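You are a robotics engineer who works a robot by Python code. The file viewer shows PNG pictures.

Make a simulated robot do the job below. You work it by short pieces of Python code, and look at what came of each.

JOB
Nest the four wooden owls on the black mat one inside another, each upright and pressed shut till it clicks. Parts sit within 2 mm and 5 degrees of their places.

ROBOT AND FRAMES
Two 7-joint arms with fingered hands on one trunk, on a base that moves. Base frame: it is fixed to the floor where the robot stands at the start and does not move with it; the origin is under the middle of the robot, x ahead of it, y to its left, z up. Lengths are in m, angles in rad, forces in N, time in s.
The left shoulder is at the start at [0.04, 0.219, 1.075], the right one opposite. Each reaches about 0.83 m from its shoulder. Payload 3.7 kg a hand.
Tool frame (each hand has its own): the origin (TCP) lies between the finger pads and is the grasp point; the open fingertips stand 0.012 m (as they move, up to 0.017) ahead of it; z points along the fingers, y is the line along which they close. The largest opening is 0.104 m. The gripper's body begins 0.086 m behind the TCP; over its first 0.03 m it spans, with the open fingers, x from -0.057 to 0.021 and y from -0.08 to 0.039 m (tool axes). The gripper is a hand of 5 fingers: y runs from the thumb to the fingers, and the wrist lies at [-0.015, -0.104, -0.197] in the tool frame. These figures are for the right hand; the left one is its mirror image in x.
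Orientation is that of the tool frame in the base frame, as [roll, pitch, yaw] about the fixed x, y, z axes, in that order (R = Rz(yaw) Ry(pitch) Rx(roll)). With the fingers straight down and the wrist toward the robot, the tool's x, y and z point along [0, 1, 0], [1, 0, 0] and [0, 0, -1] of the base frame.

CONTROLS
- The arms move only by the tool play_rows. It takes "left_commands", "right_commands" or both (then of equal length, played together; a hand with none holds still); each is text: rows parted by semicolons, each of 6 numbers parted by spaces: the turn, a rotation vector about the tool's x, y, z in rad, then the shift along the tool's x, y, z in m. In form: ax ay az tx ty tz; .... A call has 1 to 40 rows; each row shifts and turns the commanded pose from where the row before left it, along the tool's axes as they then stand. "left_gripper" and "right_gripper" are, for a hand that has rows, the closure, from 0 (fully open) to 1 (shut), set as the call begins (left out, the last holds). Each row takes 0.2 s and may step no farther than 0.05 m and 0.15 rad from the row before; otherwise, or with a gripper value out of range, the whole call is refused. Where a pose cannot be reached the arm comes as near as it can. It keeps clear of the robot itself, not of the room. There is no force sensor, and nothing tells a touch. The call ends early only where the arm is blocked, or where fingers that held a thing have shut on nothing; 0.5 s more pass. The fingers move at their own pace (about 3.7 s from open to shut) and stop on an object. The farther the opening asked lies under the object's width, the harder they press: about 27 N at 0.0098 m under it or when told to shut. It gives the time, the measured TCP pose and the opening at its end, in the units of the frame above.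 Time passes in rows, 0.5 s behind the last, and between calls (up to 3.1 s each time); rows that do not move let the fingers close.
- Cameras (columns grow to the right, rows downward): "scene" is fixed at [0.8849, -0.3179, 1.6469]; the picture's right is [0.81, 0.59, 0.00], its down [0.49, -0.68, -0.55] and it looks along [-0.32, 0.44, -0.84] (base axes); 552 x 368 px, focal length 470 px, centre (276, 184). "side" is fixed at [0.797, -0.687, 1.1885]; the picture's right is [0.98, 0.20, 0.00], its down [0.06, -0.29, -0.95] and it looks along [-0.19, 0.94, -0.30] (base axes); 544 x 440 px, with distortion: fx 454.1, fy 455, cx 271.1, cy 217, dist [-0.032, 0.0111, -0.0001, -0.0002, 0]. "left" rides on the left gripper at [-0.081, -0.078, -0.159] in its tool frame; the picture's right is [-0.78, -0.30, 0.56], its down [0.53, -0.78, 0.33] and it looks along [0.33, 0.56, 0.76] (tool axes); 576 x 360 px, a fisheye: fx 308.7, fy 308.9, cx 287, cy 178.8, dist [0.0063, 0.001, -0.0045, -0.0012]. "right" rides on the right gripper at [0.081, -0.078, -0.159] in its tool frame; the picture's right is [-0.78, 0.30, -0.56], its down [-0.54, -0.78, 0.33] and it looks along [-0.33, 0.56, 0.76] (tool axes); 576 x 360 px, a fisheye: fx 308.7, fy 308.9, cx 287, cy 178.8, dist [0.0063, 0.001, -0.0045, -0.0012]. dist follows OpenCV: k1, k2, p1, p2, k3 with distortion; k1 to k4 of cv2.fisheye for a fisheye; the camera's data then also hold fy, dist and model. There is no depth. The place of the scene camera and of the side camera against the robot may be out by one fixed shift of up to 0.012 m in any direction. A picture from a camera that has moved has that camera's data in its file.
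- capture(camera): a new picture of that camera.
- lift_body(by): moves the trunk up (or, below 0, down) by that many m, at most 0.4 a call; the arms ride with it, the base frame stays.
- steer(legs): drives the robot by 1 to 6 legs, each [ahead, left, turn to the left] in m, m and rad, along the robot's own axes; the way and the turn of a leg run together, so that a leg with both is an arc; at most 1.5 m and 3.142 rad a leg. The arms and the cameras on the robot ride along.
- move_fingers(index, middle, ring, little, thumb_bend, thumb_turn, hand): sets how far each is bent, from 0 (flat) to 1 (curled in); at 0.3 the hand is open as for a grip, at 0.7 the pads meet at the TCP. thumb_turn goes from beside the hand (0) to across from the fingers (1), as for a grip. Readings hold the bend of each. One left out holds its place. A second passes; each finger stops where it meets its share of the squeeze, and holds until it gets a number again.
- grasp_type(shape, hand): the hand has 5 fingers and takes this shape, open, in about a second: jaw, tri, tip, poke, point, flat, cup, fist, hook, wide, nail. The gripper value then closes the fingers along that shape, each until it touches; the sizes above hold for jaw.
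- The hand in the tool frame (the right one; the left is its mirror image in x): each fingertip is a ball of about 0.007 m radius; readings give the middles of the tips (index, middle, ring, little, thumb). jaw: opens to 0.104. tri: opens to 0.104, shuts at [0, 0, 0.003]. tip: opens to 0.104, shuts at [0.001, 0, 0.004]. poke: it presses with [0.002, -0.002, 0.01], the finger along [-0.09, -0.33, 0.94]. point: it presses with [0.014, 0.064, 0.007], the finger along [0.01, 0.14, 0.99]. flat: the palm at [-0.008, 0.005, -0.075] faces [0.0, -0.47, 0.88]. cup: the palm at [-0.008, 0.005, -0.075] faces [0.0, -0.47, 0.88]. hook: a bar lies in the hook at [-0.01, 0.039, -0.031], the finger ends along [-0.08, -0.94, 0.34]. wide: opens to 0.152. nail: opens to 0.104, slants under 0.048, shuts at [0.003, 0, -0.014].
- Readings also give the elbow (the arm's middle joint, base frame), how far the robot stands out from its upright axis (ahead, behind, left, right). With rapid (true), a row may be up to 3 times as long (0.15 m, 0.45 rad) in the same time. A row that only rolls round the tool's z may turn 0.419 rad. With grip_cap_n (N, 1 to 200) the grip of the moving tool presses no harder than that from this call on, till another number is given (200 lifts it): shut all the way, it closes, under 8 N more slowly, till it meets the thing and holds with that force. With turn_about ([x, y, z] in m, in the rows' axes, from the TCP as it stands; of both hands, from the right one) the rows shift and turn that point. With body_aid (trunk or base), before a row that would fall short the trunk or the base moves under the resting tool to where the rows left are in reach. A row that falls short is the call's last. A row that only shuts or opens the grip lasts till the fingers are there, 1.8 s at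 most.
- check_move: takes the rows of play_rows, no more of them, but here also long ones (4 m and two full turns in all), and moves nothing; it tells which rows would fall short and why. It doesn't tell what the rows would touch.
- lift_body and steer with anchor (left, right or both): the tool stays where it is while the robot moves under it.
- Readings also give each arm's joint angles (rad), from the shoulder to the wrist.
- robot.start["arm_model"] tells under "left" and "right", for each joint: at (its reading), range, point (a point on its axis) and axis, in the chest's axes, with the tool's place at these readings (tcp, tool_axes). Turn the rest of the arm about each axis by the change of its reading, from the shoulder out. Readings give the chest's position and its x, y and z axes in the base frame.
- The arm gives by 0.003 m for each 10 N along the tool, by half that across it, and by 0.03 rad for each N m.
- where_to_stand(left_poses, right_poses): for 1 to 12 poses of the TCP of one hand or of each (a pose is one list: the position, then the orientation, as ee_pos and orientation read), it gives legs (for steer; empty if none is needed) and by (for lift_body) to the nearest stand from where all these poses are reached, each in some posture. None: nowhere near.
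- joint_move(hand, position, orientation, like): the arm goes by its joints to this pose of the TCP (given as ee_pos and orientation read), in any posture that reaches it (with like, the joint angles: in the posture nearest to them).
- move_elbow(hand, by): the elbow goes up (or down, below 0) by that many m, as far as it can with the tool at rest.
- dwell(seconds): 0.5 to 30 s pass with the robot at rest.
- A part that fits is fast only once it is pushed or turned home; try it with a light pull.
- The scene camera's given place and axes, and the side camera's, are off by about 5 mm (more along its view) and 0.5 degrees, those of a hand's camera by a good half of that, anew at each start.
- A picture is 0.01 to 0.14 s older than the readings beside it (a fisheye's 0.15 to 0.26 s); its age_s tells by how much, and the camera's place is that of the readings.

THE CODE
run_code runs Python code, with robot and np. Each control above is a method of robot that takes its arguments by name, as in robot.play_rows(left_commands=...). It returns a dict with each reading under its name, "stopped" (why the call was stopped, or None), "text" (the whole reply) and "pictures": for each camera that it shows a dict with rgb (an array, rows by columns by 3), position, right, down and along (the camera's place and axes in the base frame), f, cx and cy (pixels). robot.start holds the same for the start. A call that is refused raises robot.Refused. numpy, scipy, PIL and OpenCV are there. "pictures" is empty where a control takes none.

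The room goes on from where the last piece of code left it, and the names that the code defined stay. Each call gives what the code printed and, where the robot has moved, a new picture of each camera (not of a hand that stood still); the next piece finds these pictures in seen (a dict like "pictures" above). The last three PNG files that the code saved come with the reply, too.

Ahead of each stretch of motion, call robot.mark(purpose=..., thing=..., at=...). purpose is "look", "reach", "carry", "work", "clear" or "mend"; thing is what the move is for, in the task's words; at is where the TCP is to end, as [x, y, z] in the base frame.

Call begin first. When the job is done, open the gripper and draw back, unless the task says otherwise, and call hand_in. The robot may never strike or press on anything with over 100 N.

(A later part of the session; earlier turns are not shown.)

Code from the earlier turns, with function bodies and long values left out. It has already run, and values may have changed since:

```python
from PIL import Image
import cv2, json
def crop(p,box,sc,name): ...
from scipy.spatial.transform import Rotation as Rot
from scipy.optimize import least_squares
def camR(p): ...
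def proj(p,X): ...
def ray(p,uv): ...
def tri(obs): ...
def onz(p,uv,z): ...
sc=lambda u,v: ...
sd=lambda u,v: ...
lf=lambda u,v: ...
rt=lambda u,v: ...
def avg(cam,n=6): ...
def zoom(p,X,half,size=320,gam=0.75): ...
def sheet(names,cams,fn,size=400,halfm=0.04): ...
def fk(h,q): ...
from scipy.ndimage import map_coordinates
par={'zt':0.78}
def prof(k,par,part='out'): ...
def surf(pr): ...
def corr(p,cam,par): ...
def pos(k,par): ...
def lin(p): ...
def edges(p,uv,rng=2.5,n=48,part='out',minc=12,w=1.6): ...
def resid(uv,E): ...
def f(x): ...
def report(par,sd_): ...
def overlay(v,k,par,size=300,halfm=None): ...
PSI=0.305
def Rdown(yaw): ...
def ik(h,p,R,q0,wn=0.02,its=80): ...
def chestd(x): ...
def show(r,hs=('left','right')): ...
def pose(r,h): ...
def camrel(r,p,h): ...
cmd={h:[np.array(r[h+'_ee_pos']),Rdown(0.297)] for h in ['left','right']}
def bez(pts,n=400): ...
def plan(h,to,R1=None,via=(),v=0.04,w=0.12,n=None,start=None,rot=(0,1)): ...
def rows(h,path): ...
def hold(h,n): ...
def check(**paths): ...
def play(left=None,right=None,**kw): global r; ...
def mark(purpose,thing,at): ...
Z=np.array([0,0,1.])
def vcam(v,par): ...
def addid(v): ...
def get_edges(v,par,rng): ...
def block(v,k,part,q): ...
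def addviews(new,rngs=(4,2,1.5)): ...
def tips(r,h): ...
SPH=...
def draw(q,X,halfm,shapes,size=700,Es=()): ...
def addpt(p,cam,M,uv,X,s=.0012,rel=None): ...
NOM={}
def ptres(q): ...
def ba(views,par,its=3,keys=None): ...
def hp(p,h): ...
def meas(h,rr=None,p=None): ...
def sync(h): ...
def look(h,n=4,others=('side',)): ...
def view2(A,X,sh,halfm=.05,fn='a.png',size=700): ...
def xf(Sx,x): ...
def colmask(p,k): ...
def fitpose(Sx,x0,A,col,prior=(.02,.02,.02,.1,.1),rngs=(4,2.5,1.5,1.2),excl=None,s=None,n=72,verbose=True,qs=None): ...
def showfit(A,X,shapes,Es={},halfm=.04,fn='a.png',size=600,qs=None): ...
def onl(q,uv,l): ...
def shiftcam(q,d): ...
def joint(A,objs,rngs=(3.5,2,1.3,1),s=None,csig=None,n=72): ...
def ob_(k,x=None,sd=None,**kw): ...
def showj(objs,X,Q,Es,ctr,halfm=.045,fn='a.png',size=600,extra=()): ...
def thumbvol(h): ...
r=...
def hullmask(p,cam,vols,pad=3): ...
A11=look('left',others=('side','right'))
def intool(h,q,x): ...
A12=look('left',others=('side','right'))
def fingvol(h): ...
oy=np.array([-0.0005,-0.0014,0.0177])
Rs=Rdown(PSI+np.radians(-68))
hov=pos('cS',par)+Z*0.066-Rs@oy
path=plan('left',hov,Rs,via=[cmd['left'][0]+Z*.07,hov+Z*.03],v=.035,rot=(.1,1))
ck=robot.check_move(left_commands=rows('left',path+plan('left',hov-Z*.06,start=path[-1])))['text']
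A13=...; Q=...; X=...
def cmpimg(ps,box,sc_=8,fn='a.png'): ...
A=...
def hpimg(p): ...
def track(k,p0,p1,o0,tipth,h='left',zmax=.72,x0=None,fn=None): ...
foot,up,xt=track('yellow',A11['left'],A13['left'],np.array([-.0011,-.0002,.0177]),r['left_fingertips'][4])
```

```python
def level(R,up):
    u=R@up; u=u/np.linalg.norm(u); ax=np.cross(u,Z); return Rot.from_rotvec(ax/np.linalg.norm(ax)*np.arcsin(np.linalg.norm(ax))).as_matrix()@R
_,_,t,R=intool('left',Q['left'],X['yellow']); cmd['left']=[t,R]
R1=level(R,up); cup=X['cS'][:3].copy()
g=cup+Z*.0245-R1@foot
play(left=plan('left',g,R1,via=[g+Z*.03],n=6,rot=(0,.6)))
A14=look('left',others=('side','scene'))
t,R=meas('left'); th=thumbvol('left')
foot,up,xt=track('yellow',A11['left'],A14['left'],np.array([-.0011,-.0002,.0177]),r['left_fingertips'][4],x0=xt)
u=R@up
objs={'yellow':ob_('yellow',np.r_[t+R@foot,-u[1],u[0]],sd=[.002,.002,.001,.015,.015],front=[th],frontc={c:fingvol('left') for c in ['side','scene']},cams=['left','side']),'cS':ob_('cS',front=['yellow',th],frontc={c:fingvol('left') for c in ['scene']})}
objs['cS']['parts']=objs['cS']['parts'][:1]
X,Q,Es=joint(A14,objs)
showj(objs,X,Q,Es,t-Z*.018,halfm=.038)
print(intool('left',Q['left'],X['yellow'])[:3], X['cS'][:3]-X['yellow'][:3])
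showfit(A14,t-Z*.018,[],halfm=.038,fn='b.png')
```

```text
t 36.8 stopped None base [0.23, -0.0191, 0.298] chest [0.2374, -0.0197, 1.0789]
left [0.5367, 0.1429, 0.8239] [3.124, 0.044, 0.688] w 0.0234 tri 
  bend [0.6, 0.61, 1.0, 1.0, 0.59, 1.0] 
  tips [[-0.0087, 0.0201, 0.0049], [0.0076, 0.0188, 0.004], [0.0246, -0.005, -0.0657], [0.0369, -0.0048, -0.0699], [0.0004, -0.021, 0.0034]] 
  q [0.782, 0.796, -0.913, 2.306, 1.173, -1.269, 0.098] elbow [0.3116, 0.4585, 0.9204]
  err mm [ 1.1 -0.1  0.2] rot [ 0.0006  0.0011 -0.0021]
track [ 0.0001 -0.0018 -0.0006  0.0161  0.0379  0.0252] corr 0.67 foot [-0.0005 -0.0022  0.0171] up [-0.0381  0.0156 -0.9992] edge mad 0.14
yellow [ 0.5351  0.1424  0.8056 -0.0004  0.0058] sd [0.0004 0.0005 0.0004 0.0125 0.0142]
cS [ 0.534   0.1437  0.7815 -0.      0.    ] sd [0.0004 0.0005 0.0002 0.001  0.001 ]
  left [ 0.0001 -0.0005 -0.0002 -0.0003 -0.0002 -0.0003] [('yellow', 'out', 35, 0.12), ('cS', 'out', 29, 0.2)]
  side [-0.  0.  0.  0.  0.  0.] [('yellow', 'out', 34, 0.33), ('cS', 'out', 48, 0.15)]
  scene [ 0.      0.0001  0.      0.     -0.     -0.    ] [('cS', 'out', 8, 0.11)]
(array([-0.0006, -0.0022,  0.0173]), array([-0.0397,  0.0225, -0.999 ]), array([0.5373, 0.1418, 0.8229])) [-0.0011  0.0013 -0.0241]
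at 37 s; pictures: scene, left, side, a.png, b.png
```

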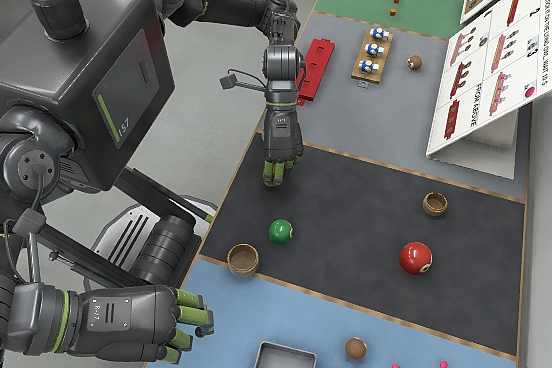

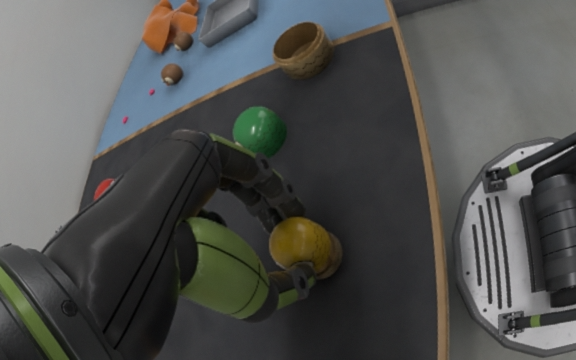

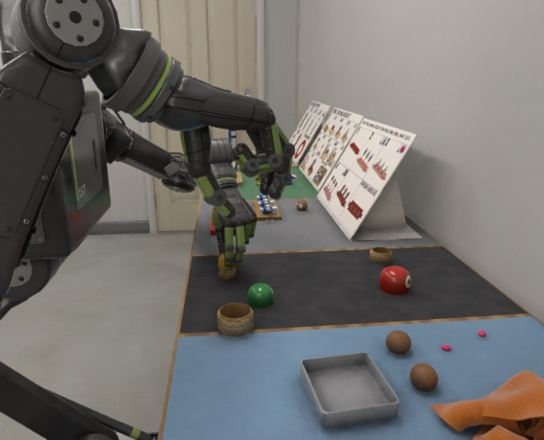

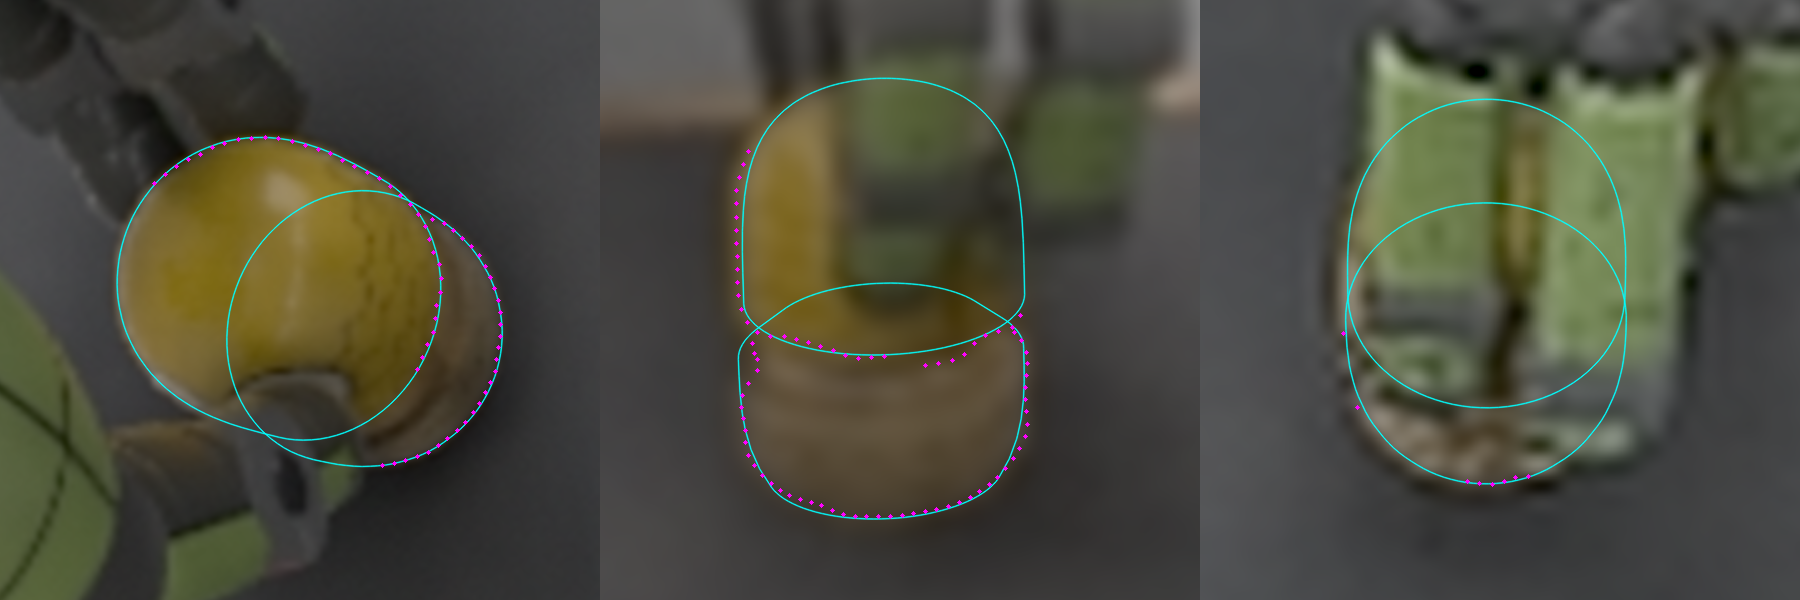

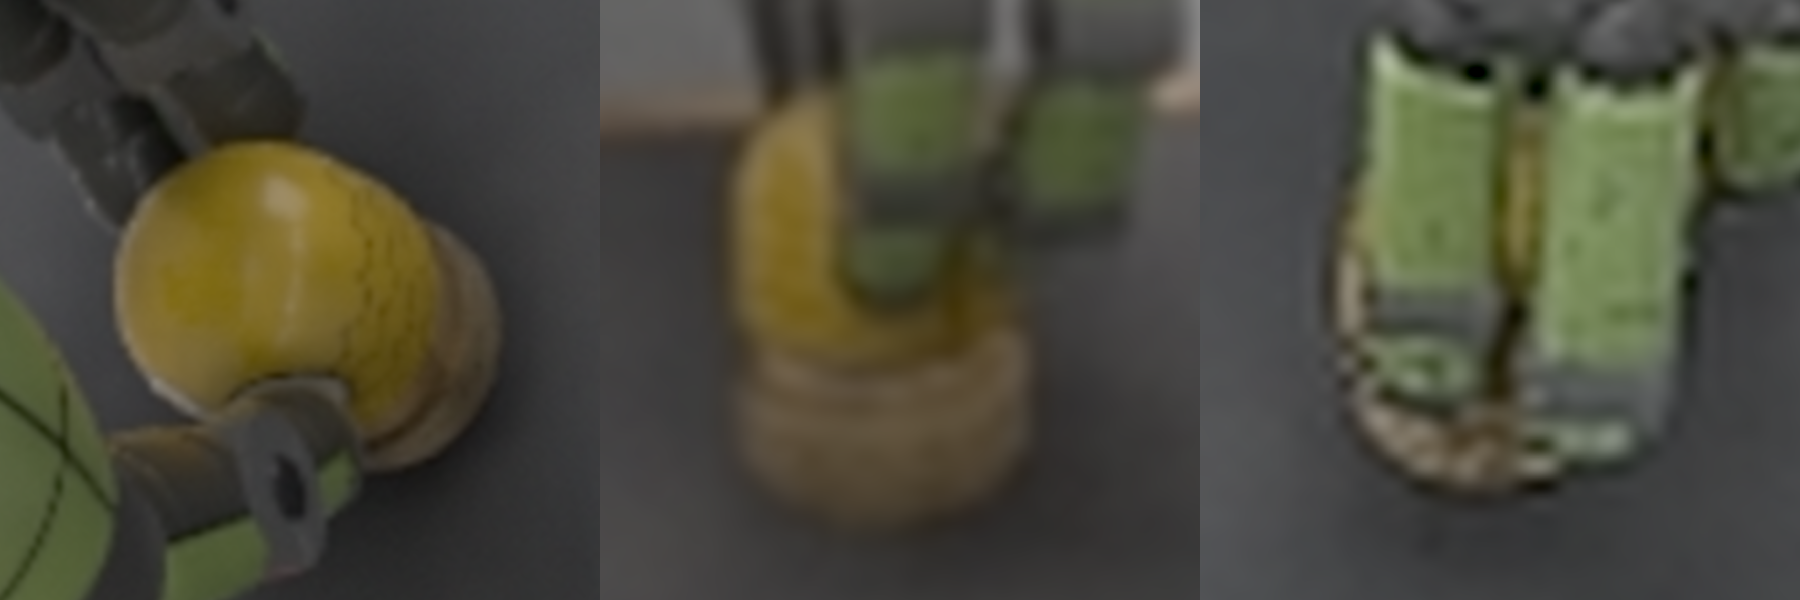

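```python
g=cmd['left'][0]+[-.0007,.0012,-.0085]
mark('work','head of the yellow owl',g-Z*.005)
play(left=plan('left',g,via=[g+Z*.008],n=4))
def assess(k,ck,pref,o0,cams=('side','scene'),halfm=.038,hcams=('left','side','right'),cupx=None,cupsd=None):
    global A,X,Q,Es,foot,up,xt,objs
    A=look('left',others=cams)
    t,R=meas('left'); th=thumbvol('left')
    foot,up,xt=track(k,pref,A['left'],o0,r['left_fingertips'][4],x0=xt)
    u=R@up; fv=fingvol('left')
    objs={k:ob_(k,np.r_[t+R@foot,-u[1],u[0]],sd=[.002,.002,.001,.015,.015],front=[th],frontc={c:fv for c in ['side','scene','right']},cams=[c for c in hcams if c in A]),ck:ob_(ck,cupx,cupsd,front=[k,th],frontc={'scene':fv})}
    objs[ck]['parts']=objs[ck]['parts'][:1]
    X,Q,Es=joint(A,objs)
    ctr=X[k][:3]
    showj(objs,X,Q,Es,ctr,halfm=halfm)
    print(intool('left',Q['left'],X[k])[:3],'cup-head',X[ck][:3]-X[k][:3])
    showfit(A,ctr,[],halfm=halfm,fn='b.png')
oy0=np.array([-.0011,-.0002,.0177])
assess('yellow','cS',A11['left'],oy0); A15=A
```

```text
t 37.8 stopped None base [0.23, -0.0191, 0.298] chest [0.2372, -0.0198, 1.0789]
left [0.5348, 0.1435, 0.8157] [3.121, 0.045, 0.691] w 0.0229 tri 
  bend [0.6, 0.61, 1.0, 1.0, 0.59, 1.0] 
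  tips [[-0.0087, 0.0201, 0.0049], [0.0076, 0.0188, 0.004], [0.0243, -0.0046, -0.0658], [0.0369, -0.0048, -0.0699], [-0.0005, -0.0217, 0.0034]] 
  q [0.759, 0.806, -0.918, 2.306, 1.157, -1.248, 0.086] elbow [0.3096, 0.4579, 0.9131]
  err mm [-0.1 -0.7  0.5] rot [-0.0024  0.      0.001 ]
track [-0.0002 -0.0018 -0.0003 -0.0045  0.0247 -0.0038] corr 0.69 foot [-0.001  -0.0019  0.0174] up [-0.0247 -0.0044 -0.9997] edge mad 0.14
yellow [ 0.5334  0.1432  0.7968 -0.019   0.0021] sd [0.0005 0.0006 0.0004 0.0123 0.014 ]
cS [ 0.5323  0.1439  0.7816 -0.     -0.    ] sd [0.0004 0.0006 0.0002 0.001  0.001 ]
  left [ 0.0002 -0.0002 -0.0001 -0.0002 -0.0003 -0.0001] [('yellow', 'out', 38, 0.18), ('cS', 'out', 22, 0.21)]
  side [ 0.0002 -0.     -0.0002 -0.     -0.     -0.    ] [('yellow', 'out', 35, 0.28), ('cS', 'out', 37, 0.27)]
  scene [0. 0. 0. 0. 0. 0.] []
(array([-0.0006, -0.0014,  0.0187]), array([-0.0314,  0.0067, -0.9995]), array([0.5352, 0.1433, 0.8155])) cup-head [-0.0011  0.0007 -0.0152]
at 38 s; pictures: scene, left, side, a.png, b.png
```

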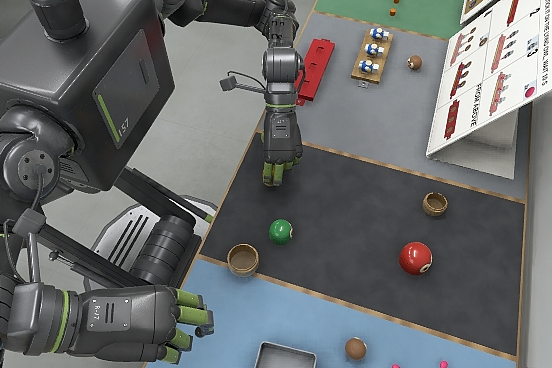

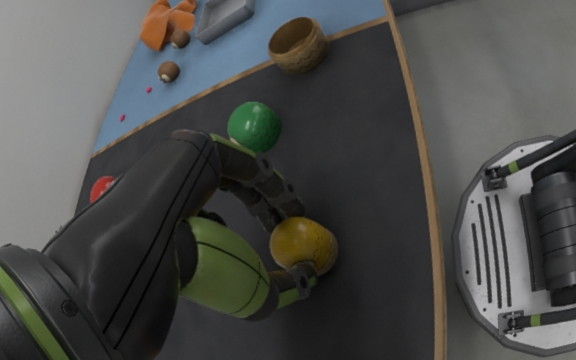

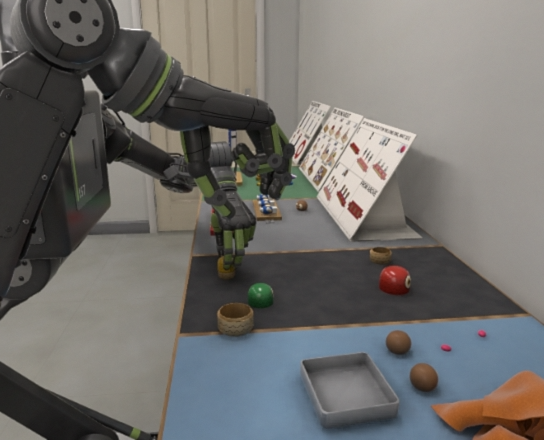

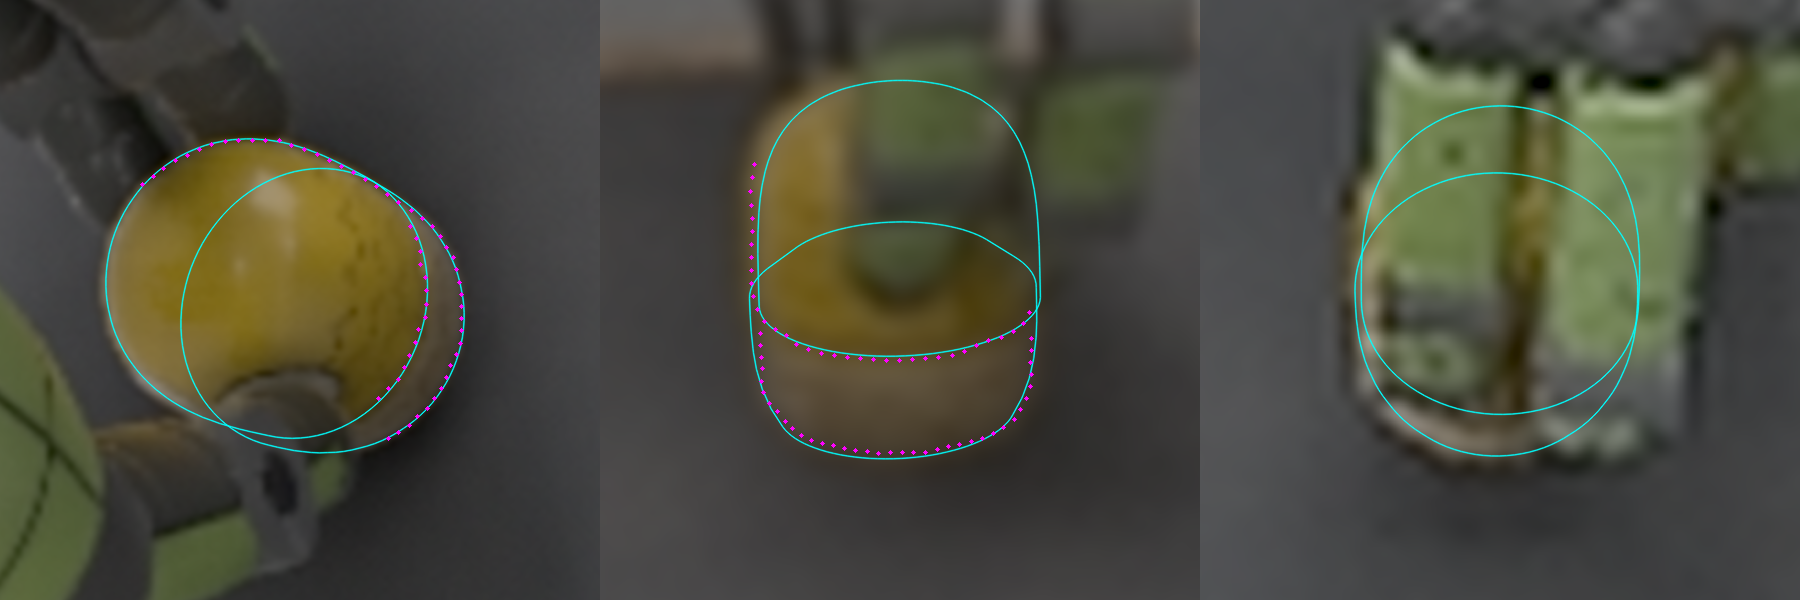

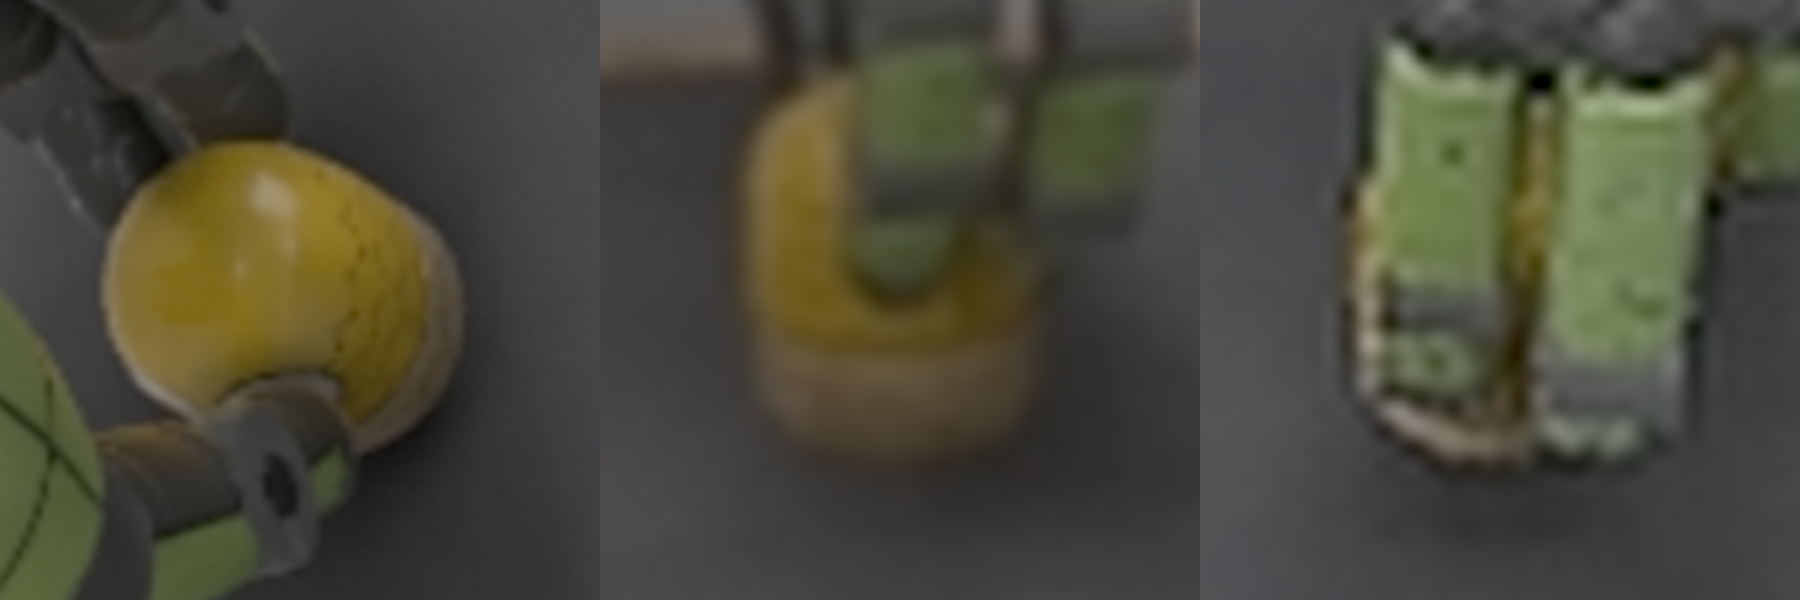

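```python
seat=cmd['left'][0].copy()
play(left=plan('left',seat-Z*.006,n=3))
assess('yellow','cS',A11['left'],oy0); A16=A
```

```text
t 38.5 stopped None base [0.23, -0.0191, 0.298] chest [0.2355, -0.0205, 1.0782]
left [0.5354, 0.1429, 0.8134] [3.121, 0.042, 0.691] w 0.0232 tri 
  bend [0.6, 0.61, 1.0, 1.0, 0.59, 1.0] 
  tips [[-0.0087, 0.0201, 0.0049], [0.0076, 0.0188, 0.004], [0.0243, -0.0046, -0.0658], [0.0369, -0.0048, -0.0699], [-0.0005, -0.0217, 0.0034]] 
  q [0.756, 0.806, -0.92, 2.3, 1.154, -1.243, 0.08] elbow [0.3051, 0.4597, 0.9198]
  err mm [ 0.5 -1.3  4.2] rot [-0.0005 -0.0023  0.001 ]
track [-0.0005 -0.0021 -0.0013  0.0067  0.0362 -0.0111] corr 0.80 foot [-0.0011 -0.0023  0.0164] up [-0.0362  0.0069 -0.9993] edge mad 0.09
yellow [ 0.5334  0.1437  0.7971 -0.0048 -0.0042] sd [0.0005 0.0006 0.0004 0.0125 0.0142]
cS [ 0.5328  0.1438  0.7816 -0.     -0.    ] sd [0.0004 0.0006 0.0002 0.001  0.001 ]
  left [-0.0003 -0.0007 -0.0006 -0.0005  0.0004 -0.0004] [('yellow', 'out', 39, 0.11), ('cS', 'out', 23, 0.15)]
  side [ 0.0003  0.0001  0.      0.     -0.     -0.    ] [('yellow', 'out', 34, 0.36), ('cS', 'out', 38, 0.22)]
  scene [0. 0. 0. 0. 0. 0.] []
(array([-0.0008, -0.0019,  0.0174]), array([-0.0436,  0.0159, -0.9989]), array([0.5356, 0.1436, 0.8145])) cup-head [-0.0007  0.0001 -0.0155]
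at 39 s; pictures: scene, side, a.png, b.png
```

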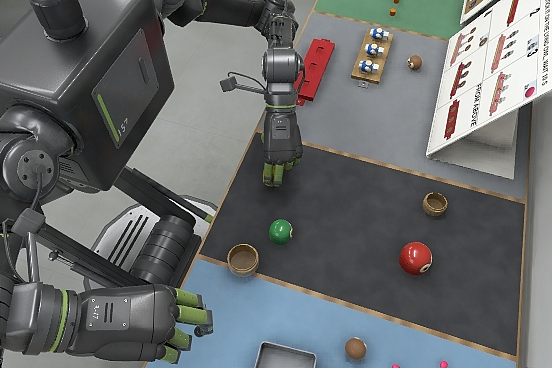

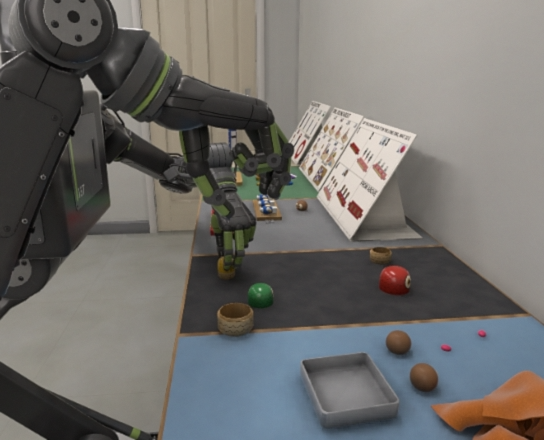

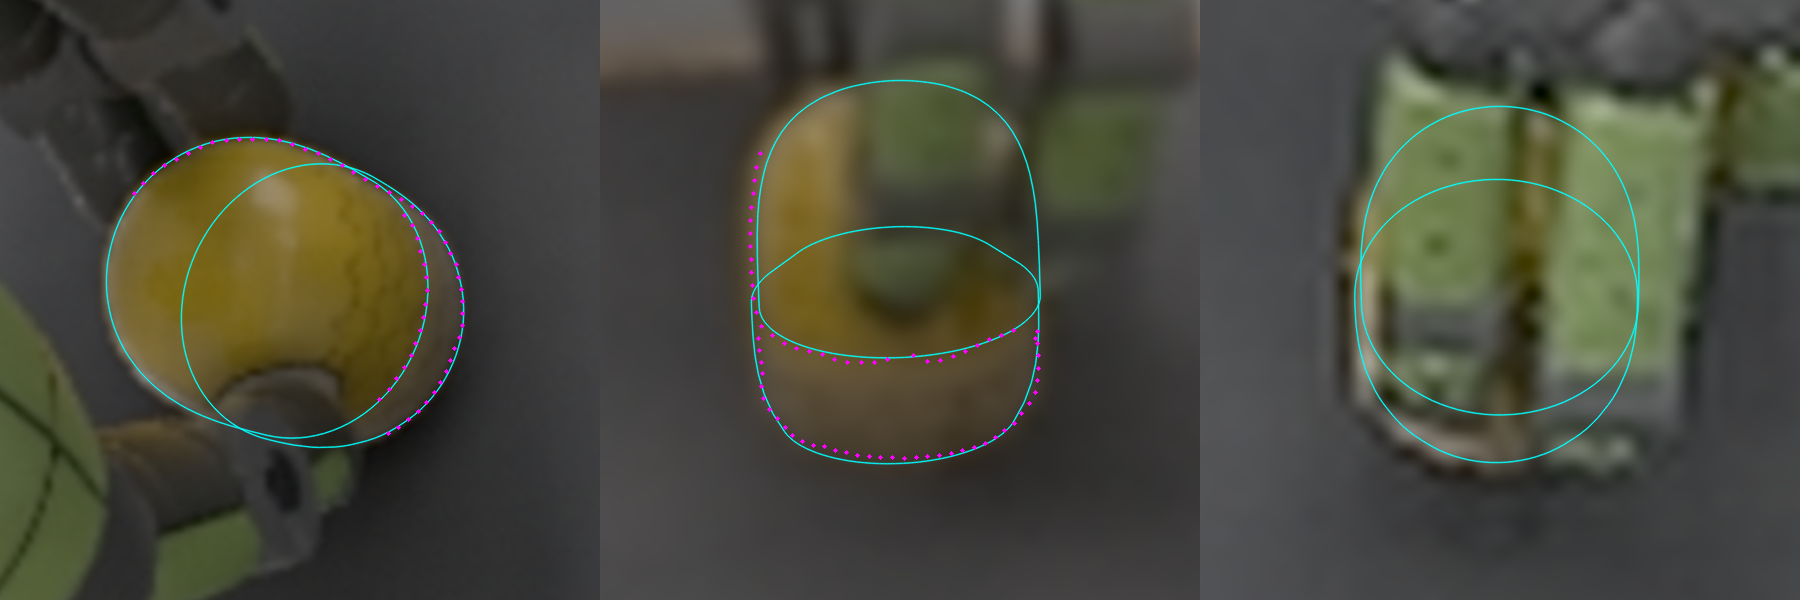

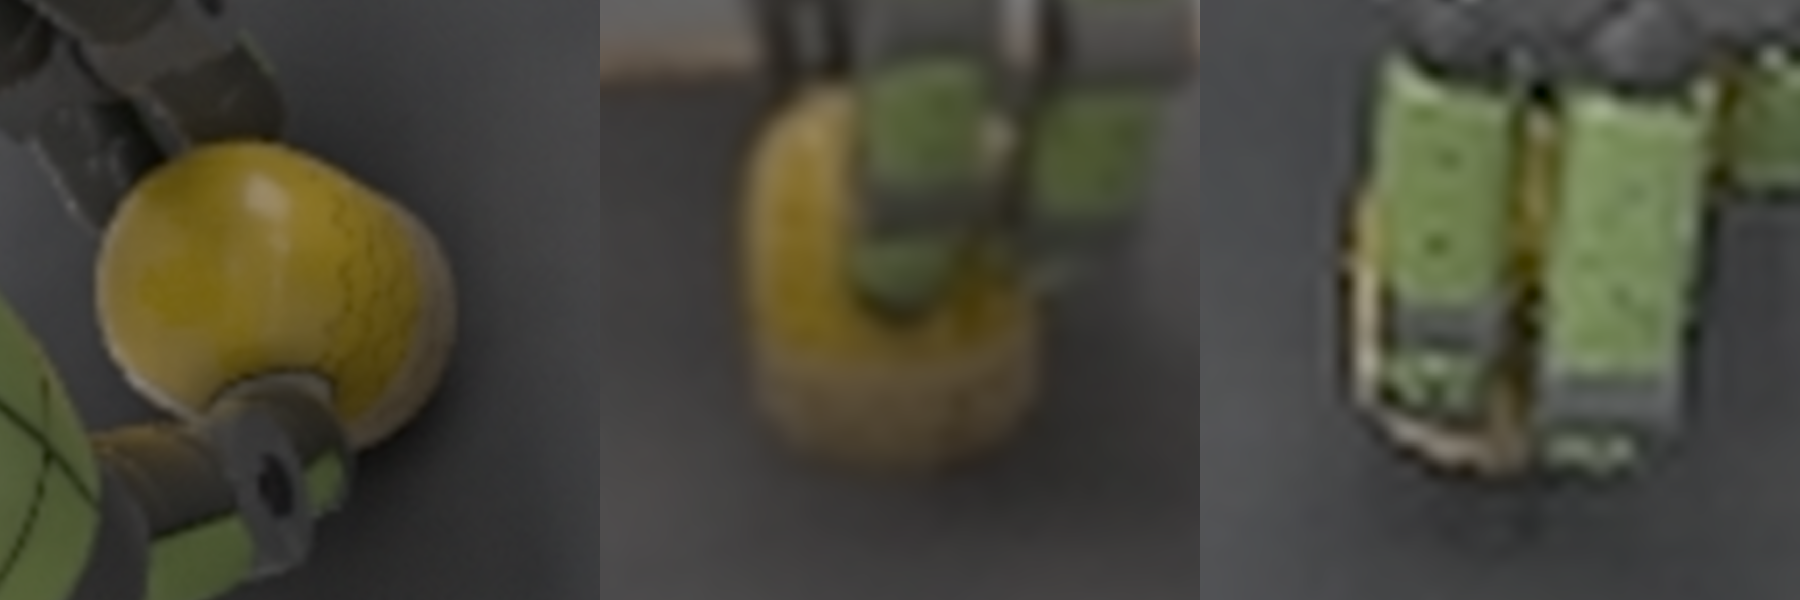

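```python
mark('work','yellow owl',seat+Z*.010)
play(left=plan('left',seat+Z*.010,n=4))
cx=np.r_[X['cS'][:3]+Z*.010,0,0]
assess('yellow','cS',A11['left'],oy0,cupx=cx,cupsd=[.002,.002,.003,.02,.02]); A17=A
```

```text
t 39.8 stopped None base [0.2301, -0.0191, 0.298] chest [0.237, -0.0209, 1.0784]
left [0.5334, 0.1446, 0.8257] [3.125, 0.046, 0.69] w 0.0234 tri 
  bend [0.6, 0.61, 1.0, 1.0, 0.59, 1.0] 
  tips [[-0.0087, 0.0201, 0.0049], [0.0094, 0.0192, 0.0034], [0.0243, -0.0046, -0.0658], [0.0369, -0.0048, -0.0699], [0.001, -0.0204, 0.0034]] 
  q [0.784, 0.805, -0.906, 2.313, 1.183, -1.271, 0.098] elbow [0.3127, 0.4612, 0.9214]
  err mm [-1.5  0.4  0.5] rot [ 0.0001  0.0033 -0.0002]
track [ 0.0001 -0.0016 -0.0003  0.0258  0.0196  0.0238] corr 0.60 foot [-0.0007 -0.0021  0.0174] up [-0.0199  0.0256 -0.9995] edge mad 0.12
yellow [ 0.5329  0.1444  0.8074 -0.0073  0.0251] sd [0.0005 0.0007 0.0005 0.0126 0.0142]
cS [ 0.5323  0.1441  0.7913 -0.0024 -0.0015] sd [0.0005 0.0007 0.0006 0.0193 0.0193]
  left [-0.0005 -0.0008 -0.0003 -0.0006  0.0005 -0.0005] [('yellow', 'out', 38, 0.08), ('cS', 'out', 25, 0.22)]
  side [ 0.0001  0.0001  0.0002  0.     -0.     -0.    ] [('yellow', 'out', 37, 0.21), ('cS', 'out', 39, 0.12)]
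  scene [-0.      0.0001  0.      0.      0.     -0.    ] [('cS', 'out', 3, 0.3)]
(array([-0.0007, -0.002 ,  0.0178]), array([-0.0219,  0.03  , -0.9993]), array([0.5351, 0.144 , 0.8252])) cup-head [-0.0005 -0.0003 -0.0161]
at 40 s; pictures: scene, left, side, a.png, b.png
```

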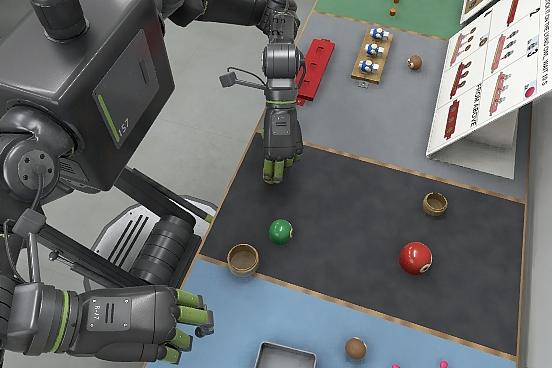

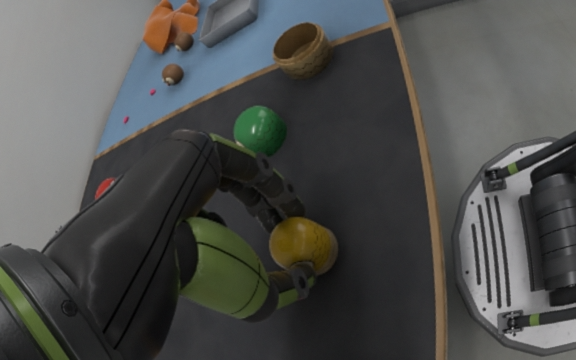

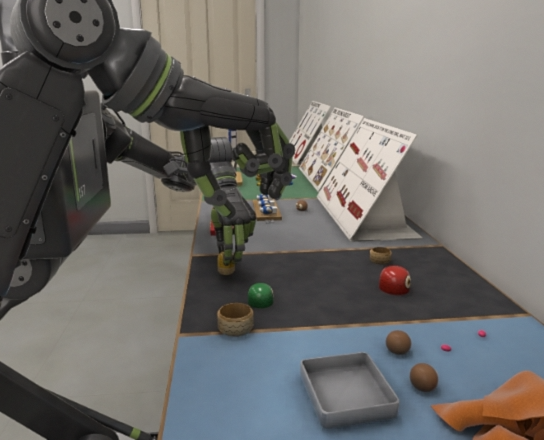

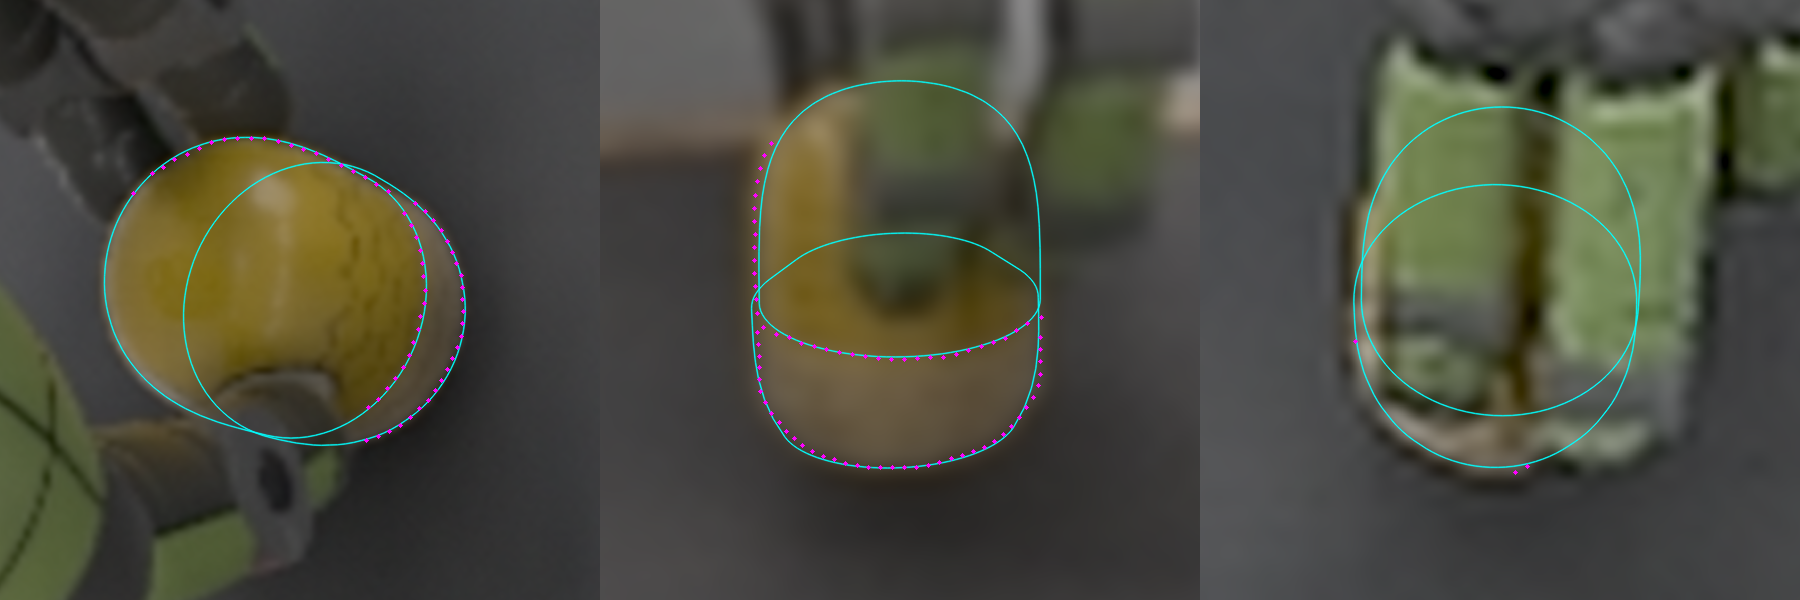

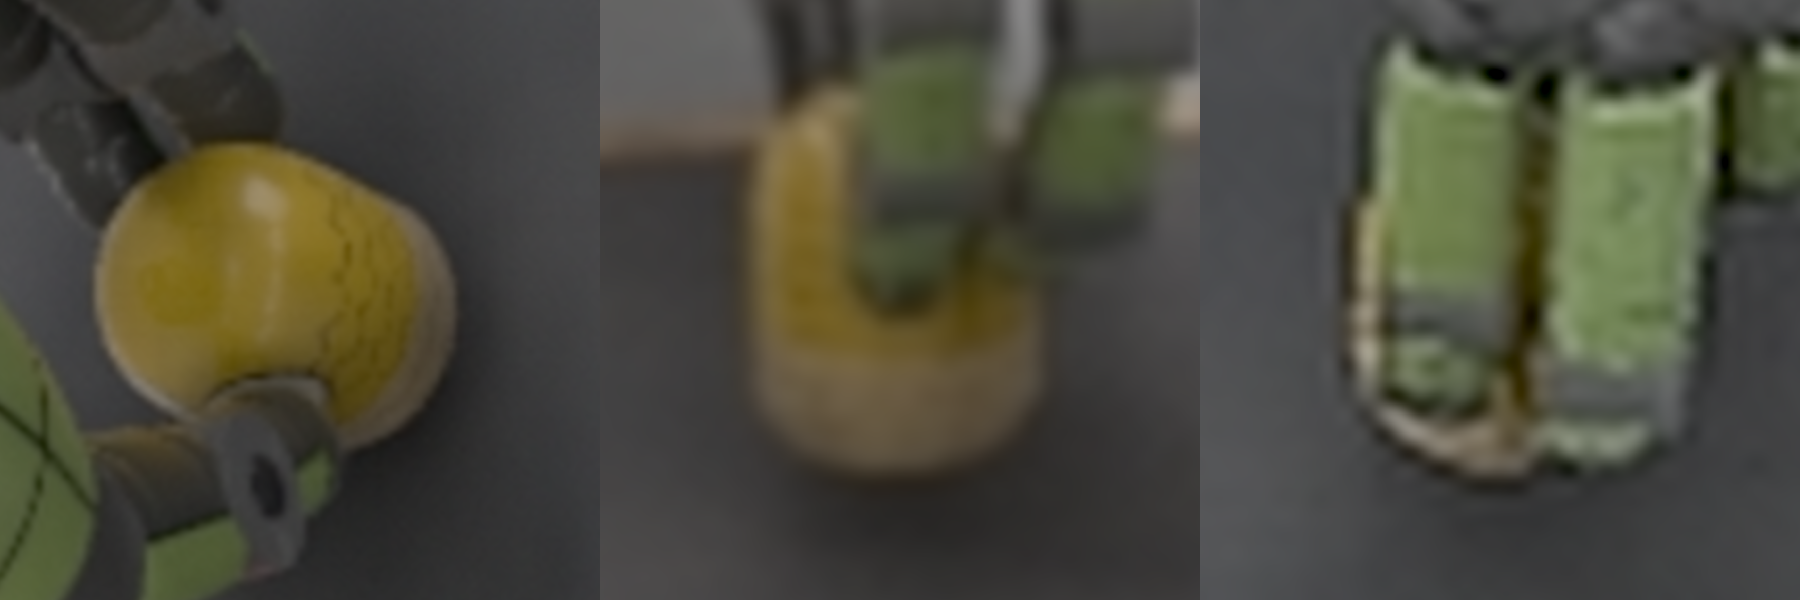

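```python
_,_,t,R=intool('left',Q['left'],X['yellow']); cmd['left']=[t,R]
upy=np.array([-0.03,0.022,-1.]); R1=level(Rdown(PSI+np.radians(-25)),upy)
hov=pos('cM',par)+Z*(0.045+.016)-R1@foot
path=plan('left',hov,R1,via=[t+Z*.06,hov+Z*.035],v=.04,rot=(.1,1))
ck=robot.check_move(left_commands=rows('left',path+plan('left',hov-Z*.045,start=path[-1])))['text']; print(ck,len(path))
def owl(k,ck_):
    pr=np.vstack([prof(ck_,par)[:-1]-[0,par[ck_+'.hs']],prof(k,par)]); return surf(pr)
def assess2(k,ck0,ck,pref,o0,cams=('side','right'),halfm=.05,inner=True,whole=True):
    global A,X,Q,Es,foot,up,xt,objs
    A=look('left',others=cams)
    t,R=meas('left'); th=thumbvol('left')
    foot,up,xt=track(k,pref,A['left'],o0,r['left_fingertips'][4],x0=xt)
    u=R@up; fv=fingvol('left')
    objs={k:ob_(k,np.r_[t+R@foot,-u[1],u[0]],sd=[.002,.002,.001,.015,.015],front=[th],frontc={c:fv for c in ['side','scene','right']}),ck:ob_(ck,front=[k,th],frontc={'scene':fv})}
    if whole: objs[k]['parts']=[(owl(k,ck0),'out')]; objs[k]['col']=k+'+wood'
    if not inner: objs[ck]['parts']=objs[ck]['parts'][:1]
    X,Q,Es=joint(A,objs)
    ctr=(X[k][:3]+X[ck][:3])/2+Z*.012
    showj(objs,X,Q,Es,ctr,halfm=halfm)
    print(intool('left',Q['left'],X[k])[:3],'cup-head',X[ck][:3]-X[k][:3])
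    showfit(A,ctr,[],halfm=halfm,fn='b.png')
_cm=colmask
def colmask(p,k): return np.any([_cm(p,a) for a in k.split('+')],0)
if ck.startswith('every row'):
    mark('carry','yellow owl',hov-Z*.041)
    play(left=path)
    assess2('yellow','cS','cM',A11['left'],oy0,halfm=.055); A18=A
```

```text
every row is in reach
left fingertips at the last pose, as now bent (base frame): [[0.869, 0.28, 0.812], [0.871, 0.298, 0.812], [0.849, 0.32, 0.881], [0.849, 0.332, 0.884], [0.83, 0.295, 0.812]] 14
t 43.0 stopped None base [0.23, -0.0191, 0.298] chest [0.2369, -0.0212, 1.0788]
left [0.8503, 0.2929, 0.8611] [3.121, 0.032, 1.438] w 0.0234 tri 
  bend [0.6, 0.61, 1.0, 1.0, 0.59, 1.0] 
  tips [[-0.0084, 0.0186, 0.0035], [0.0094, 0.0192, 0.0034], [0.0243, -0.0046, -0.0658], [0.0369, -0.0048, -0.0699], [-0.0003, -0.0216, 0.0028]] 
  q [1.227, 0.34, -0.904, 1.044, 0.967, -1.173, 0.099] elbow [0.4622, 0.3739, 0.9889]
  err mm [0.2 1.4 1.2] rot [-0.0018  0.0017 -0.0012]
track [ 0.0001 -0.0019  0.0001  0.0049  0.0095 -0.0249] corr 0.82 foot [-0.0009 -0.0022  0.0178] up [-0.0094  0.005  -0.9999] edge mad 0.16
yellow [ 0.8488  0.2923  0.8419 -0.0333 -0.0018] sd [0.0004 0.0006 0.0003 0.0098 0.0104]
cM [ 0.8478  0.29    0.7816 -0.0002  0.0002] sd [0.0004 0.0006 0.0002 0.001  0.001 ]
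  left [ 0.001   0.001  -0.0017  0.0012 -0.0017  0.0002] [('yellow', 'out', 52, 0.27), ('cM', 'out', 45, 0.57), ('cM', 'in', 42, 0.31)]
  side [-0.0001 -0.0001 -0.0001 -0.      0.      0.    ] [('yellow', 'out', 51, 0.14), ('cM', 'out', 71, 0.19), ('cM', 'in', 47, 0.15)]
  right [-0.0003 -0.0005  0.     -0.0008  0.0003 -0.0001] [('yellow', 'out', 42, 0.26), ('cM', 'out', 62, 0.24), ('cM', 'in', 55, 0.25)]
(array([-0.0014, -0.0029,  0.0168]), array([ 0.0015,  0.0167, -0.9999]), array([0.8515, 0.2939, 0.8587])) cup-head [-0.001  -0.0022 -0.0603]
at 43 s; pictures: scene, left, side, a.png, b.png
```

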